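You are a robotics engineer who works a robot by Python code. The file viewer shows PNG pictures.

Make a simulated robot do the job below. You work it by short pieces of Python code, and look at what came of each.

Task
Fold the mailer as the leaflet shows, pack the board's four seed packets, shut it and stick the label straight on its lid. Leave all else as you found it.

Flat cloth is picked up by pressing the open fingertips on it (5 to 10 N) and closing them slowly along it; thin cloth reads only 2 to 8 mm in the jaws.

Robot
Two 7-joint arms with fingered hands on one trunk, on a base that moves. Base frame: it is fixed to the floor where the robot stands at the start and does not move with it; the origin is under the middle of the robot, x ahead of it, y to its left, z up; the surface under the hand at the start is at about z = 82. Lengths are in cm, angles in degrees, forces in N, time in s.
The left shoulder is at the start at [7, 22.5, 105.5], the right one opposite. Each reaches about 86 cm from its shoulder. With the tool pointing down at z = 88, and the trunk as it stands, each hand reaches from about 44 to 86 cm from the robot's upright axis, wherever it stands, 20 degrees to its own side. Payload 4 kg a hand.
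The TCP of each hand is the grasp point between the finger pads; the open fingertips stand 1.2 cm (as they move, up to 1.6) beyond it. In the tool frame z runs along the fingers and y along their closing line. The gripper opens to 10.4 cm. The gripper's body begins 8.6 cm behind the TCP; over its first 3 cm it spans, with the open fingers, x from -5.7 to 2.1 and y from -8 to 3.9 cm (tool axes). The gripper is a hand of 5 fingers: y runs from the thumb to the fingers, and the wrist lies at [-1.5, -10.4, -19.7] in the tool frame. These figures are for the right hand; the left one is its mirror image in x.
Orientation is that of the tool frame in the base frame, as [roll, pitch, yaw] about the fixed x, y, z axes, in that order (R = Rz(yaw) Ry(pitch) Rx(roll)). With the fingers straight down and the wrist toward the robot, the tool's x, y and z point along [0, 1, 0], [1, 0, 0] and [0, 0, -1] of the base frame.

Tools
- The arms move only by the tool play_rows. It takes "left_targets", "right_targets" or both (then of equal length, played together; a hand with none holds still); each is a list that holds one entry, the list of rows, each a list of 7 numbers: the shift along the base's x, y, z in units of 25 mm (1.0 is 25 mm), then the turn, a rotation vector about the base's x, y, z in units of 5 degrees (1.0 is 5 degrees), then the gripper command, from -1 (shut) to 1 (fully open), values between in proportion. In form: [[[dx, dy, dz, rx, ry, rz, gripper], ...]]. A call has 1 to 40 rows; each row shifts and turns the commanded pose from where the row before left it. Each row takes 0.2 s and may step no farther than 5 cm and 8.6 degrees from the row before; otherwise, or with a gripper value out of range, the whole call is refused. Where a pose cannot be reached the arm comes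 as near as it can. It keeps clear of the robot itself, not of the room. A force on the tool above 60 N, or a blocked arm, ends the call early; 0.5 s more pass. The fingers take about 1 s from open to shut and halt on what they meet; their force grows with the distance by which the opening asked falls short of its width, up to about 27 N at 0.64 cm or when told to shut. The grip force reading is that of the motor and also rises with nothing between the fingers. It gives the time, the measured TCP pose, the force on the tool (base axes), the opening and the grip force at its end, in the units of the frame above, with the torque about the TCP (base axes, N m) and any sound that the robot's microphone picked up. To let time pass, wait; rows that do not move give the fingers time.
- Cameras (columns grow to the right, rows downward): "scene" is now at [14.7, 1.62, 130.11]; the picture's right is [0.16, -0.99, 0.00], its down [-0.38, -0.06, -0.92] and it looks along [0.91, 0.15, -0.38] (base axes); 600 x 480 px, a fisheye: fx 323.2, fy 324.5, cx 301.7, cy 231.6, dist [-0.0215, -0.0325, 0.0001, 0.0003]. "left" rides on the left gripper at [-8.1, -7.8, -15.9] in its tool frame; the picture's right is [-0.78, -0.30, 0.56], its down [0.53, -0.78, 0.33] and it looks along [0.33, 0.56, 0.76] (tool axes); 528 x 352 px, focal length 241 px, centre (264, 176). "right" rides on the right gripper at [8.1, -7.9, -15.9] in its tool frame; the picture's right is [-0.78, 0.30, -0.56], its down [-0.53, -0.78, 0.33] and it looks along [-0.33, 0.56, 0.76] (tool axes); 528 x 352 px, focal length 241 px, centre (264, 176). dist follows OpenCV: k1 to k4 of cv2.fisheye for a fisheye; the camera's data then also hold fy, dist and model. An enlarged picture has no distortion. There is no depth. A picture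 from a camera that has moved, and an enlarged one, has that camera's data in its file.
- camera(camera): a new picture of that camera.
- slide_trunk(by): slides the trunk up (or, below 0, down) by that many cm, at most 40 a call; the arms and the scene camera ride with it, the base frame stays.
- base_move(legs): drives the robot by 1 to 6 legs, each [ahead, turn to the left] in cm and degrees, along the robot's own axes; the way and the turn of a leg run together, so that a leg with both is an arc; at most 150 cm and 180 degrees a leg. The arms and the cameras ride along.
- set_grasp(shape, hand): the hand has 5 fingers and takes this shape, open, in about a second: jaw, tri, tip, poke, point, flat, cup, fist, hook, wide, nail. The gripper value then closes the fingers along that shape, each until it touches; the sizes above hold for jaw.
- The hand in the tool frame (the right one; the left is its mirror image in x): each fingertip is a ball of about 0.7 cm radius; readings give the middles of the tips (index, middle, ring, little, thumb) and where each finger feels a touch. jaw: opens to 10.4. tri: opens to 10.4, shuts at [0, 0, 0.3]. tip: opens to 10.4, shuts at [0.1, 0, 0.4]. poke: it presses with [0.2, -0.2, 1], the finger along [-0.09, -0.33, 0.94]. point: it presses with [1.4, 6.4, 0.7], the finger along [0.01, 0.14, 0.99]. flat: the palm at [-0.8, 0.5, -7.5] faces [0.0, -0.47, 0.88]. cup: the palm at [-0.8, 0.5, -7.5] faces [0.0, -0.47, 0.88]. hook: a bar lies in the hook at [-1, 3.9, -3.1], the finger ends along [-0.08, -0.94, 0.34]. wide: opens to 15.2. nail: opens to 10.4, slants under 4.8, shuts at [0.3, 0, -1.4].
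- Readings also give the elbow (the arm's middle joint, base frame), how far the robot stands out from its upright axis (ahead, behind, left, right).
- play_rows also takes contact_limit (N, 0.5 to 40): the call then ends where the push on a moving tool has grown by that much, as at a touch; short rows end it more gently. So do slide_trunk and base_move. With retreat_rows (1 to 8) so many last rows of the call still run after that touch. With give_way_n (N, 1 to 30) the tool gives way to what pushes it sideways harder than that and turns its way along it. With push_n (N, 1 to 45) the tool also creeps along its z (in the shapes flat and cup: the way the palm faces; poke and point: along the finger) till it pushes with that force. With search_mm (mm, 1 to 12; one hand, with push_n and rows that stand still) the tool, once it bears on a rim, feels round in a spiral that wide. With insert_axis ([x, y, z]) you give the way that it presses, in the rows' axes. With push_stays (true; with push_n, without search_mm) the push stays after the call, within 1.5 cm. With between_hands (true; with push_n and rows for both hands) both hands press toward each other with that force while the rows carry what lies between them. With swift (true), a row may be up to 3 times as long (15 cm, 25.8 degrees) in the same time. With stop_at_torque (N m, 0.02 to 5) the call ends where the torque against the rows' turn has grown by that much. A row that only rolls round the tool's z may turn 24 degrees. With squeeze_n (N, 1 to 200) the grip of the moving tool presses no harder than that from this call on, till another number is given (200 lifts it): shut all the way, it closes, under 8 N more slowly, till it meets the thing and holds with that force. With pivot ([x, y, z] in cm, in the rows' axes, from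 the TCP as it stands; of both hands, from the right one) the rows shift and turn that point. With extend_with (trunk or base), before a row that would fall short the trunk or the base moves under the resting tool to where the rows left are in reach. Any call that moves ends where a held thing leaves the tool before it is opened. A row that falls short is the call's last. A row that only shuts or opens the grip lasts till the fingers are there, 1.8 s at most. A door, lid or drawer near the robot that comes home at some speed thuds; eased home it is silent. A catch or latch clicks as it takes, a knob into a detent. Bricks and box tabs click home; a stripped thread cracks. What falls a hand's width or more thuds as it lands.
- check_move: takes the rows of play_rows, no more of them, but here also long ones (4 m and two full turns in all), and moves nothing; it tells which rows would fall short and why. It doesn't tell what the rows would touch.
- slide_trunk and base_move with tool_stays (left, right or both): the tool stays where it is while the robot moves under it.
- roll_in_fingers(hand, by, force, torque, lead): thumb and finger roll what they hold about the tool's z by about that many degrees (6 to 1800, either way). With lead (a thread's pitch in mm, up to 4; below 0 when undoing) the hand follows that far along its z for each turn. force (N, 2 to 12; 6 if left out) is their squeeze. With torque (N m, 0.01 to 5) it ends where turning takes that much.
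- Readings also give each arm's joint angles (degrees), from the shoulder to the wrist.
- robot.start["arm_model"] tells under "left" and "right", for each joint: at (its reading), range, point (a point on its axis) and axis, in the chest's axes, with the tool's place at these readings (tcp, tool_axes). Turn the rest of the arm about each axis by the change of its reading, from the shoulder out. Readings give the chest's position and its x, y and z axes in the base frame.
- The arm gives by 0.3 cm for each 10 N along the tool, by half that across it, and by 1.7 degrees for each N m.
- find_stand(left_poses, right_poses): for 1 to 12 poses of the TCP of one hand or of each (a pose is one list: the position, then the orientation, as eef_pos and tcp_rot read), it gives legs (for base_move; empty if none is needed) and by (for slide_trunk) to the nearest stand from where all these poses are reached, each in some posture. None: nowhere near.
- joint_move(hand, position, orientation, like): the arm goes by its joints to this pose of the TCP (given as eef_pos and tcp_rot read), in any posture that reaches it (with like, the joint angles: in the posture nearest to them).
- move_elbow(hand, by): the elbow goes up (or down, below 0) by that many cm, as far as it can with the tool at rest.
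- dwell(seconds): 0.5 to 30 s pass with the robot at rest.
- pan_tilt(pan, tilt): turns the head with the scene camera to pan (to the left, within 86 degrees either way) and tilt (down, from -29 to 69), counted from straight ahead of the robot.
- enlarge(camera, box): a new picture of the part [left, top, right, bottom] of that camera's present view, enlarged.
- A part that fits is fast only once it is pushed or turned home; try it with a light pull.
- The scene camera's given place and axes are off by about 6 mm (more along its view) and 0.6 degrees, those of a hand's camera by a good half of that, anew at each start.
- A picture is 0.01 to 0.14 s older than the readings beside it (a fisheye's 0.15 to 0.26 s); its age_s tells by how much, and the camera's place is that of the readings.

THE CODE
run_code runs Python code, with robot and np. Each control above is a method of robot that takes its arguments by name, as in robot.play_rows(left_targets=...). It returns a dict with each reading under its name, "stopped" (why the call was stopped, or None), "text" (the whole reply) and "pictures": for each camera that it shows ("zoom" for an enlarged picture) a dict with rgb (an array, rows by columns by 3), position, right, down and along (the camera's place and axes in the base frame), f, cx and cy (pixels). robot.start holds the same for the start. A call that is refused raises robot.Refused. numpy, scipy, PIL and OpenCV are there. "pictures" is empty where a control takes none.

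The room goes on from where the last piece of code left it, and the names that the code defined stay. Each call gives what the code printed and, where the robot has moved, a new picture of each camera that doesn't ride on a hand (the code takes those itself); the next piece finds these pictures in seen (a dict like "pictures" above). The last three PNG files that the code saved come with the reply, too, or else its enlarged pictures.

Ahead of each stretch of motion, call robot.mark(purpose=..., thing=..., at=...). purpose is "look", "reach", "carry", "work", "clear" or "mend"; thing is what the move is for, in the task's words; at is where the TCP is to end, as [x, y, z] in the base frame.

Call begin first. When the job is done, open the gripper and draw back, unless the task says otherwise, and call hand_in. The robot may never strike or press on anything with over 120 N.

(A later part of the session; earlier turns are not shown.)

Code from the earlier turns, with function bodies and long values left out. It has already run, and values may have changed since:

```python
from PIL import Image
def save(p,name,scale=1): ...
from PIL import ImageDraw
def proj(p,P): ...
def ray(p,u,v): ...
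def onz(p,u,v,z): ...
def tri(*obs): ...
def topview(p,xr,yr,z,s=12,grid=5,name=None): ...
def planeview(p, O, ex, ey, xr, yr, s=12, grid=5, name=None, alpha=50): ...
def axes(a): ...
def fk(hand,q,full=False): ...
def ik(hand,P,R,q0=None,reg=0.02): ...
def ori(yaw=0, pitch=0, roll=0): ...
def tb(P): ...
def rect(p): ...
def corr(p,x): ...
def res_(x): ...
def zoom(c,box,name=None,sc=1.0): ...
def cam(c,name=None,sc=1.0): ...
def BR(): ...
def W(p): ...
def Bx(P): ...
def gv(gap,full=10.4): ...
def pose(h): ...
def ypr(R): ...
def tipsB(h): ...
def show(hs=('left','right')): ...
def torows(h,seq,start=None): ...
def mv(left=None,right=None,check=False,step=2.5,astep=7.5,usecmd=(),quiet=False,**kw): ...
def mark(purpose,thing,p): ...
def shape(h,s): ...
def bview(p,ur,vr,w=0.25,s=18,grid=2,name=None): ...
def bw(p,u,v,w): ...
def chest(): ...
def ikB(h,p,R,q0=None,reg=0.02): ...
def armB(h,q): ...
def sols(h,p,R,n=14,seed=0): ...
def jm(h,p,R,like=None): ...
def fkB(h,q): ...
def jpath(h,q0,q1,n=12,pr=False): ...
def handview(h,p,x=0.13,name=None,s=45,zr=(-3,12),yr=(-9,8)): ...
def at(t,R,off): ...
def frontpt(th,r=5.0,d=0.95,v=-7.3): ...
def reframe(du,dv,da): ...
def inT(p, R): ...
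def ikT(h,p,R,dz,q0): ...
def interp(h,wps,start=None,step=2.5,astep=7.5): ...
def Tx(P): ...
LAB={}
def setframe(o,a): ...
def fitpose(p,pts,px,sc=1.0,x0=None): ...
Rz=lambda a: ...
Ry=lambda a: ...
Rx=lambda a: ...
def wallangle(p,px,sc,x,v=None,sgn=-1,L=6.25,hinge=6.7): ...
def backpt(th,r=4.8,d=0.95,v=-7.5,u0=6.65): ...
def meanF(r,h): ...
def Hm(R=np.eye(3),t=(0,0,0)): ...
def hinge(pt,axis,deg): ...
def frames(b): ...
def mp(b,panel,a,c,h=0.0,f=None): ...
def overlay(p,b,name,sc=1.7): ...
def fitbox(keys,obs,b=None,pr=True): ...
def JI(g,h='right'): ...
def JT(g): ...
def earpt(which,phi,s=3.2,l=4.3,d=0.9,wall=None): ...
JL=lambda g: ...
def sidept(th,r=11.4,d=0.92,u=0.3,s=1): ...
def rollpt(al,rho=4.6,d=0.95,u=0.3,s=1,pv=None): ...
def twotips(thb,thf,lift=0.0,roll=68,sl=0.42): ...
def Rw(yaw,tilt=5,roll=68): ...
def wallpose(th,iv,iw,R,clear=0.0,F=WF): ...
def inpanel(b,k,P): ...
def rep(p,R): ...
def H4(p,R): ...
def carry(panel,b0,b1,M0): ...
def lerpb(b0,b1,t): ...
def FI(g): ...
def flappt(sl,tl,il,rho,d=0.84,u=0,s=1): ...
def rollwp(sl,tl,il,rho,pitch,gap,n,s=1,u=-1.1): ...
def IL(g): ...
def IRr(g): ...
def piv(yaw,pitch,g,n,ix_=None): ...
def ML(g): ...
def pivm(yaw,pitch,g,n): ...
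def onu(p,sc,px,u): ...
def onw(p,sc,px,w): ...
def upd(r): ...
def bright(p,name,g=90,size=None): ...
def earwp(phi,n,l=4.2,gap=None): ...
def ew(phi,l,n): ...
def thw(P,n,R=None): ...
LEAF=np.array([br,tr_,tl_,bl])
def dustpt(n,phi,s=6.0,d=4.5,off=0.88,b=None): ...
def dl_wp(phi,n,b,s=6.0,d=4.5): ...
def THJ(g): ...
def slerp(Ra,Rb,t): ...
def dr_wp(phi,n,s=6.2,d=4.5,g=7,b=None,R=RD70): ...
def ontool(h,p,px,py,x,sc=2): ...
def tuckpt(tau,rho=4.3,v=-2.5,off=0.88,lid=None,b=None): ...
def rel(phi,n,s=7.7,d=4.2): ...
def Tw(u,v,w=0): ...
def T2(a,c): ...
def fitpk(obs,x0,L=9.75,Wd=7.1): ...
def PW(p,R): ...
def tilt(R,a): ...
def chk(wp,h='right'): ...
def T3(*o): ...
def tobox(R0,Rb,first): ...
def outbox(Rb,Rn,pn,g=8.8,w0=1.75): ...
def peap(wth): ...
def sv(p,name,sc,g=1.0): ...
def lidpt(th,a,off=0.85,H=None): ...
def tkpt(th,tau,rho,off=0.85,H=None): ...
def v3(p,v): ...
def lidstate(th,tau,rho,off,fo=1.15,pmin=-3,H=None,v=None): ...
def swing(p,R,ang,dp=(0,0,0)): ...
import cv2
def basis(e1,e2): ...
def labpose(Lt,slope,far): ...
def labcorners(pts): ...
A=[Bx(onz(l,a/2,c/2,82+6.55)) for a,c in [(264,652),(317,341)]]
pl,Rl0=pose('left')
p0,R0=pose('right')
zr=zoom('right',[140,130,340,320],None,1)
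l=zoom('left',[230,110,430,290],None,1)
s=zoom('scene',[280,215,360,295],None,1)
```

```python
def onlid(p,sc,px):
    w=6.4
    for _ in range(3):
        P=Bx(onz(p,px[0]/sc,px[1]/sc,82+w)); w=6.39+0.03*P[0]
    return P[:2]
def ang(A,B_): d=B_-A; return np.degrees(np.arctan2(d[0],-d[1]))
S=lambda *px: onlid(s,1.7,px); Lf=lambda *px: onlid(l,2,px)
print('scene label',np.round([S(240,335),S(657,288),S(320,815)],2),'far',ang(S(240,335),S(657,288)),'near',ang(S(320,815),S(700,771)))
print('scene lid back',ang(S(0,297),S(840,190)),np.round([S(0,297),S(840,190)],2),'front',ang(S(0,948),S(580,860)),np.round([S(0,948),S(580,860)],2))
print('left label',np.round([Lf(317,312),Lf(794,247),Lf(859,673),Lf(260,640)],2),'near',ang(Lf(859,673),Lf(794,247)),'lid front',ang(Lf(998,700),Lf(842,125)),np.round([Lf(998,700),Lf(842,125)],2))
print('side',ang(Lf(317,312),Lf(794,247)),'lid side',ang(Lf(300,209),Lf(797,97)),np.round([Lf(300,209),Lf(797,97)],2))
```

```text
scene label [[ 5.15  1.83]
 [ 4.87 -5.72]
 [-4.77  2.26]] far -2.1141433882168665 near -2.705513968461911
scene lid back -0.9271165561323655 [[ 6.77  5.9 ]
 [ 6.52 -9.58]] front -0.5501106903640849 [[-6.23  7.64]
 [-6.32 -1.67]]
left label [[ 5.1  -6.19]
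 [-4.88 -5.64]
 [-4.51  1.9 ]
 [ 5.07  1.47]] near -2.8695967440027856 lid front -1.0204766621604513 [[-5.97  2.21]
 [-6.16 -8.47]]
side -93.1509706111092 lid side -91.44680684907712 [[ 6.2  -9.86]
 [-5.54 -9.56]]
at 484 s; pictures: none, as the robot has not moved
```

```python
pl,Rl0=pose('left'); p0,R0=pose('right'); i0=tipsB('left')[0]
def dabp(u,v,h): return pl+np.array([u-i0[0],v-i0[1],0.03*(u-i0[0])+h])
rowsU={'F':(3.6,-2.1),'C':(0.15,-1.95),'N':(-3.4,-1.8)}; colV={'L':2.55,'M':0,'R':-2.55}
wl=[(pl+[0,0,-0.22],Rl0,-1,1),(pl+[0,0,-0.22],Rl0,-1,1)]; last=(i0[0],i0[1])
for k in ['FR','CR','NR','NM','CM','FL','CL','NL']:
    u,v=rowsU[k[0]]; v=v+colV[k[1]]
    wl+=[(dabp(last[0],last[1],1.0),Rl0,-1,1),(dabp(u,v,1.0),Rl0,-1,1),(dabp(u,v,-0.25),Rl0,-1,1),(dabp(u,v,-0.27),Rl0,-1,1)]; last=(u,v)
Rr=ori(0,45,0)
wr=[((-10,-6,13),slerp(R0,Rr,0.25),gv(4),2),((-9,-21,17),Rr,1,7)]
mv(left=wl,right=wr,check=True)
mark('work','label',wl[-1][0])
r=mv(left=wl,right=wr)
l=zoom('left',[200,110,430,320],None,1); sv(l,'l.png',2,1.2)
s=zoom('scene',[235,200,395,330],None,1); sv(s,'s.png',1.7,1.2)
```

```text
34 rows: every row is in reach
left fingertips at the last pose, as now bent (base frame): [[54.6, 21.7, 88.4], [56.0, 23.8, 92.8], [57.6, 24.5, 93.4], [58.8, 25.0, 93.8], [54.5, 23.4, 92.5]]
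right fingertips at the last pose, as now bent (base frame): [[46.6, 2.0, 100.1], [46.3, 0.3, 100.1], [40.1, -0.2, 102.6], [39.4, -1.2, 103.0], [43.8, 1.7, 97.6]]
t 490.8 stopped: None
  > left_touch: [[0.28, 0.2, 0.99], -, -, -, -]
  > left joints allow a turn about the tool's z of: [170.0, -100.0]
  > right joints allow a turn about the tool's z of: [80.0, -50.0]
 left: p [-3.45  0.91  7.22] ypr [-70.5  17.2  -7.9] F [-1.3  0.5  7.5] gap 0.0 gf 0.1 idx [-3.66  0.75  6.95] thumb [-4.07  2.38 11.05] q [ 44  35 -61 106  63 -43   0]
 right: p [ -8.89 -20.96  17.41] ypr [-0.2 44.8  0.3] F [-0.9 -0.1  0. ] gap 10.12 gf 0.0 idx [ -4.58 -20.06  21.35] thumb [-13.06 -20.91  12.99] q [ 41  78 -77 139 -35 -52 103]
l.png (352, 528, 3) 2
s.png (600, 600, 3) 1.7
at 491 s; pictures: scene, l.png, s.png
```

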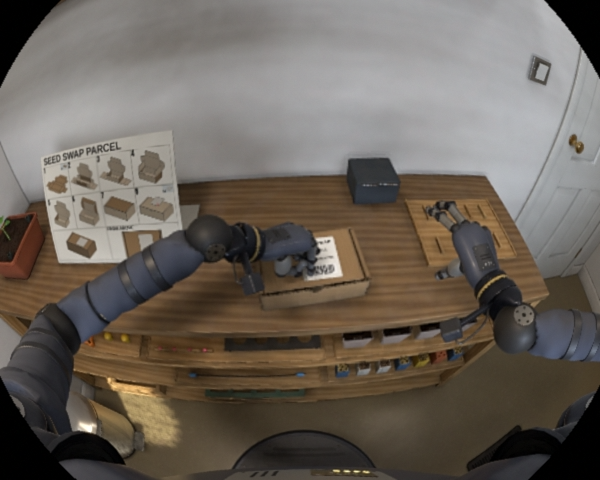

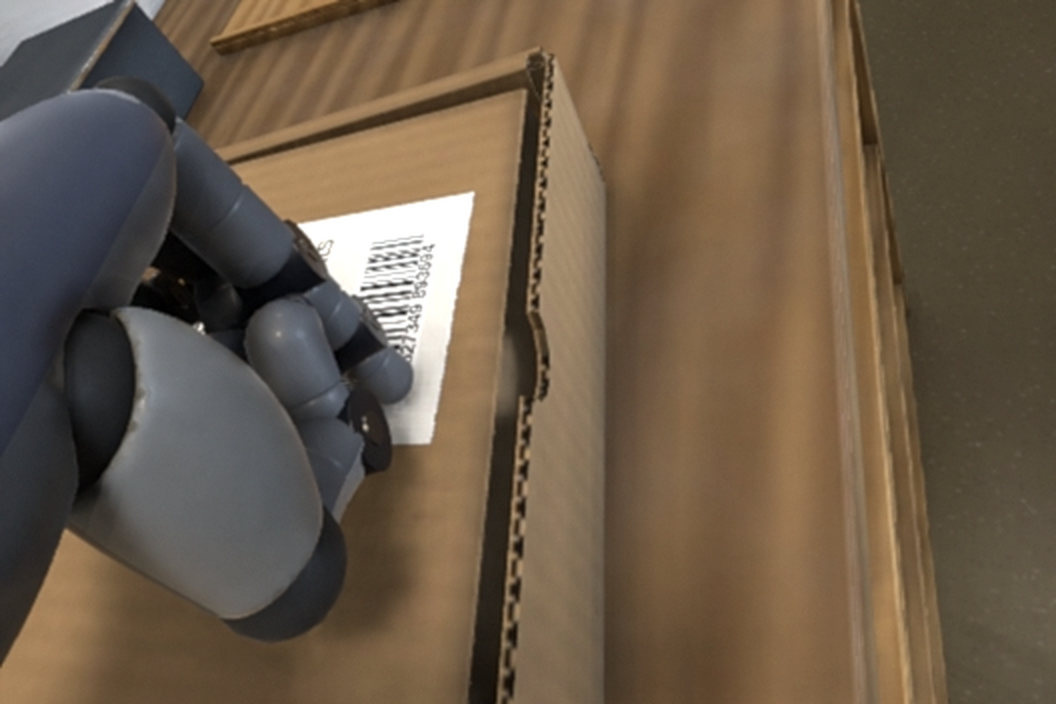

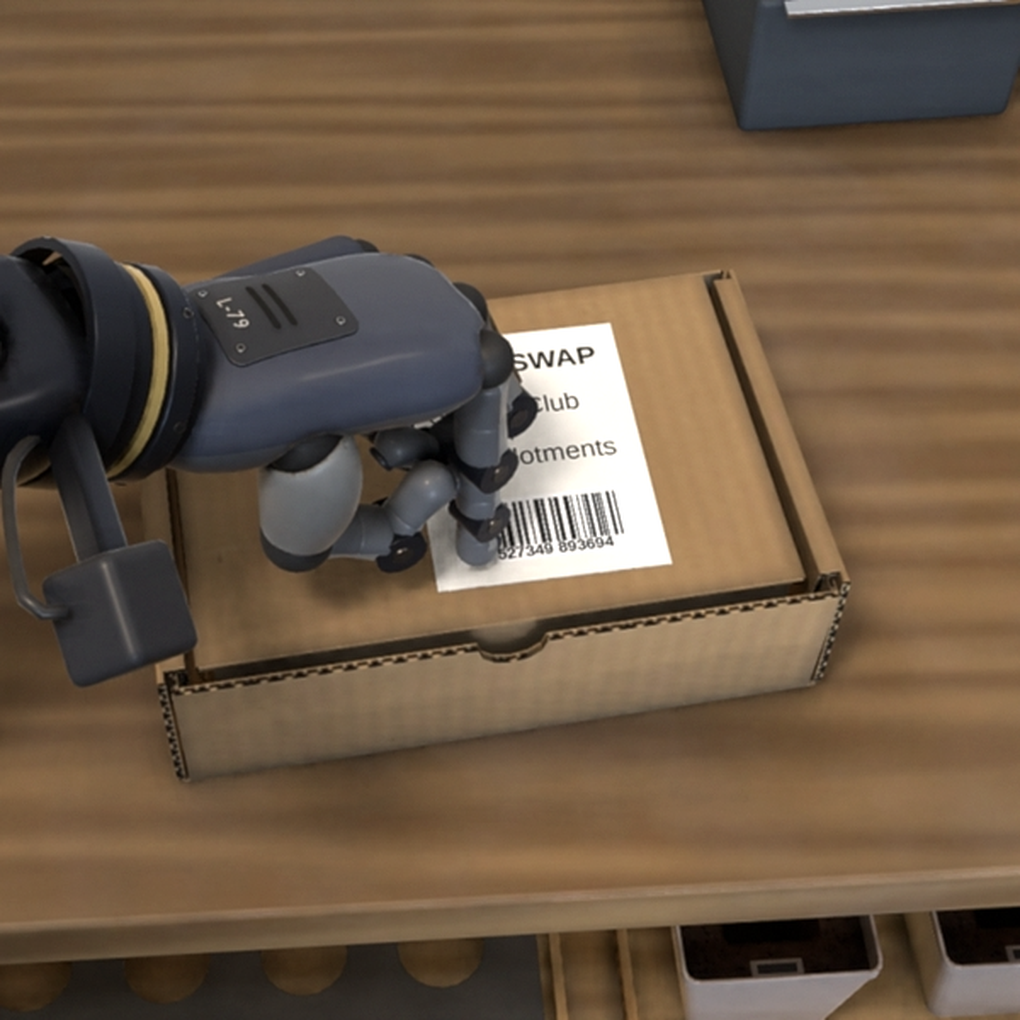

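```python
pl,Rl0=pose('left')
wl=[(pl+[0,0,2],Rl0,1,1),((-4,6,13),Rl0,1,2),((-5,21,17),ori(-60,17,-8),1,5)]
chk(wl,'left')
mark('clear','mailer',wl[-1][0])
r=mv(left=wl)
shape('left','jaw')
s=zoom('scene',[240,200,390,330],None,1); sv(s,'s.png',1.7,1.1)
l=cam('left',None,1); sv(l,'l.png',2,1.3)
rr=cam('right',None,1); sv(rr,'r.png',2,1.3)
```

```text
8 every row is in reach
t 493.4 stopped: None
  > left joints allow a turn about the tool's z of: [190.0, -140.0]
 left: p [-4.81 20.86 16.4 ] ypr [-59.7  16.9  -8.1] F [-0.3  0.3 -0.6] gap 0.0 gf 0.1 idx [-4.92 20.58 16.15] thumb [-5.68 22.18 20.23] q [ 38  75 -48 126  87 -36  -4]
s.png (600, 600, 3) 1.7
l.png (352, 528, 3) 2
r.png (352, 528, 3) 2
at 495 s; pictures: scene, s.png, l.png, r.png
```

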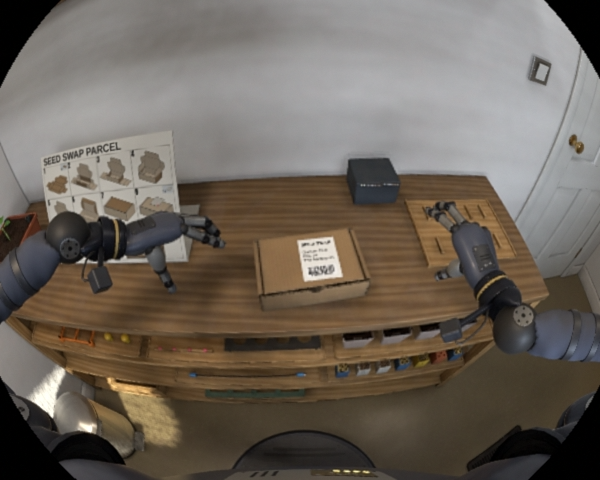

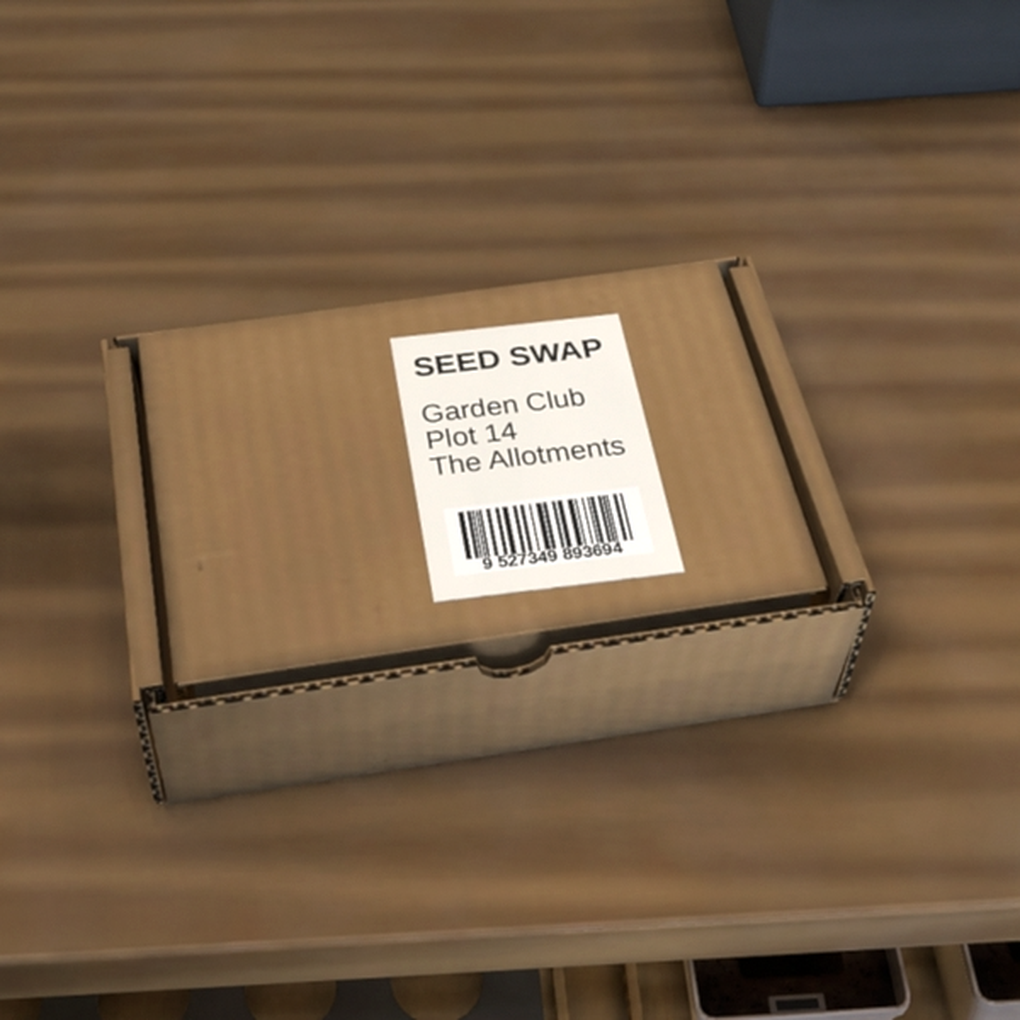

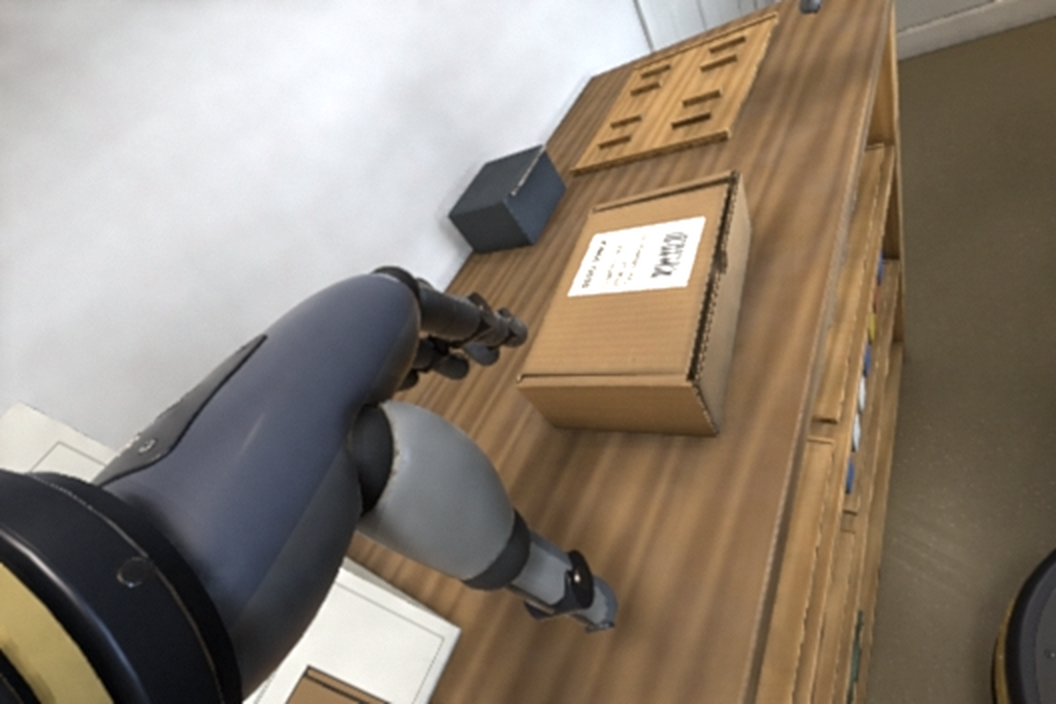

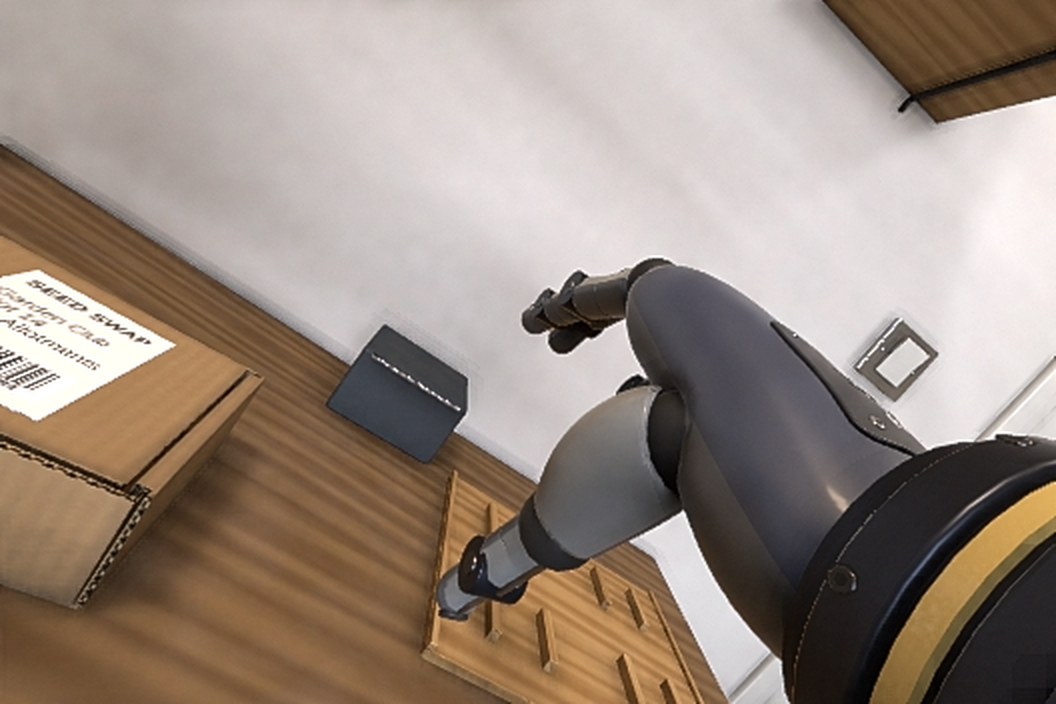

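```python
Hm_=cv2.getPerspectiveTransform(np.float32([(138,337),(720,263),(826,590),(174,686)]),np.float32([(6.33,9.6),(6.33,-9.6),(-6.33,-9.6),(-6.33,9.6)]))
Q=cv2.perspectiveTransform(np.float32([[(390,338),(618,314),(684,572),(434,602)]]),Hm_)[0]; print(np.round(Q,2),'centre',Q.mean(0),'angles',ang(Q[0],Q[1]),ang(Q[3],Q[2]),ang(Q[0],Q[3])+90,ang(Q[1],Q[2])+90)
st=robot.start['pictures']['scene']; Image.fromarray(st['rgb']).resize((1200,960),Image.LANCZOS).save('start.png')
now=cam('scene',None,1); im=Image.fromarray(now['rgb']).resize((1200,960),Image.LANCZOS); dr=ImageDraw.Draw(im)
for P in (list(LEAF.values()) if isinstance(LEAF,dict) else LEAF):
    x,y=proj(now,np.array(P))*2; dr.ellipse([x-4,y-4,x+4,y+4],outline=(255,0,0))
for P in LAB.values():
    x,y=proj(now,np.array(P))*2; dr.ellipse([x-3,y-3,x+3,y+3],outline=(0,255,255))
im.save('now.png')
```

```text
[[ 4.99  1.65]
 [ 4.77 -5.79]
 [-5.04 -5.61]
 [-4.84  1.87]] centre [-0.02803171 -1.9708165 ] angles -1.6862165 -1.5830406 -1.2574005 -1.0914307
at 495 s; pictures: start.png, now.png
```

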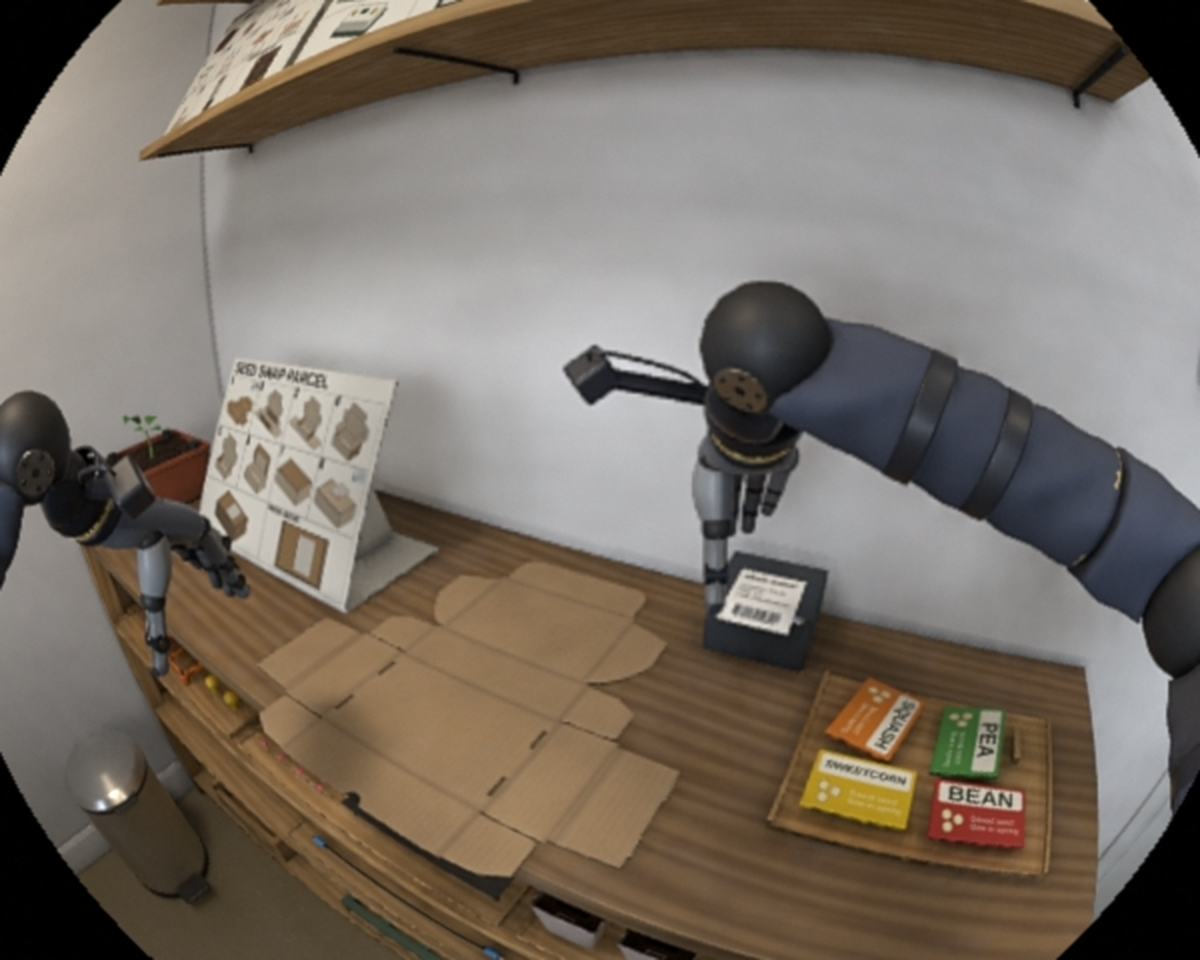

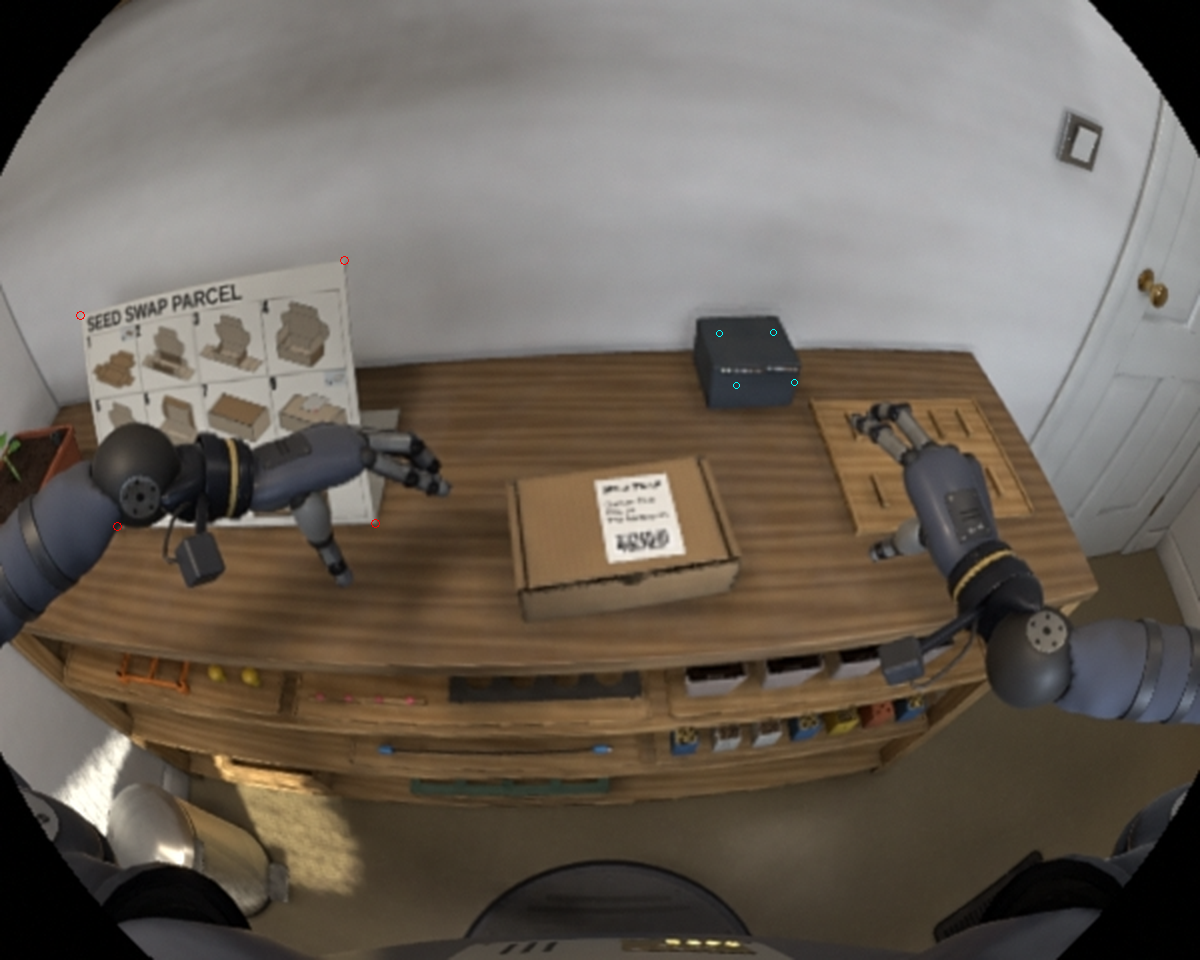

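Request:
hand_in()

```text
Handed in.
```

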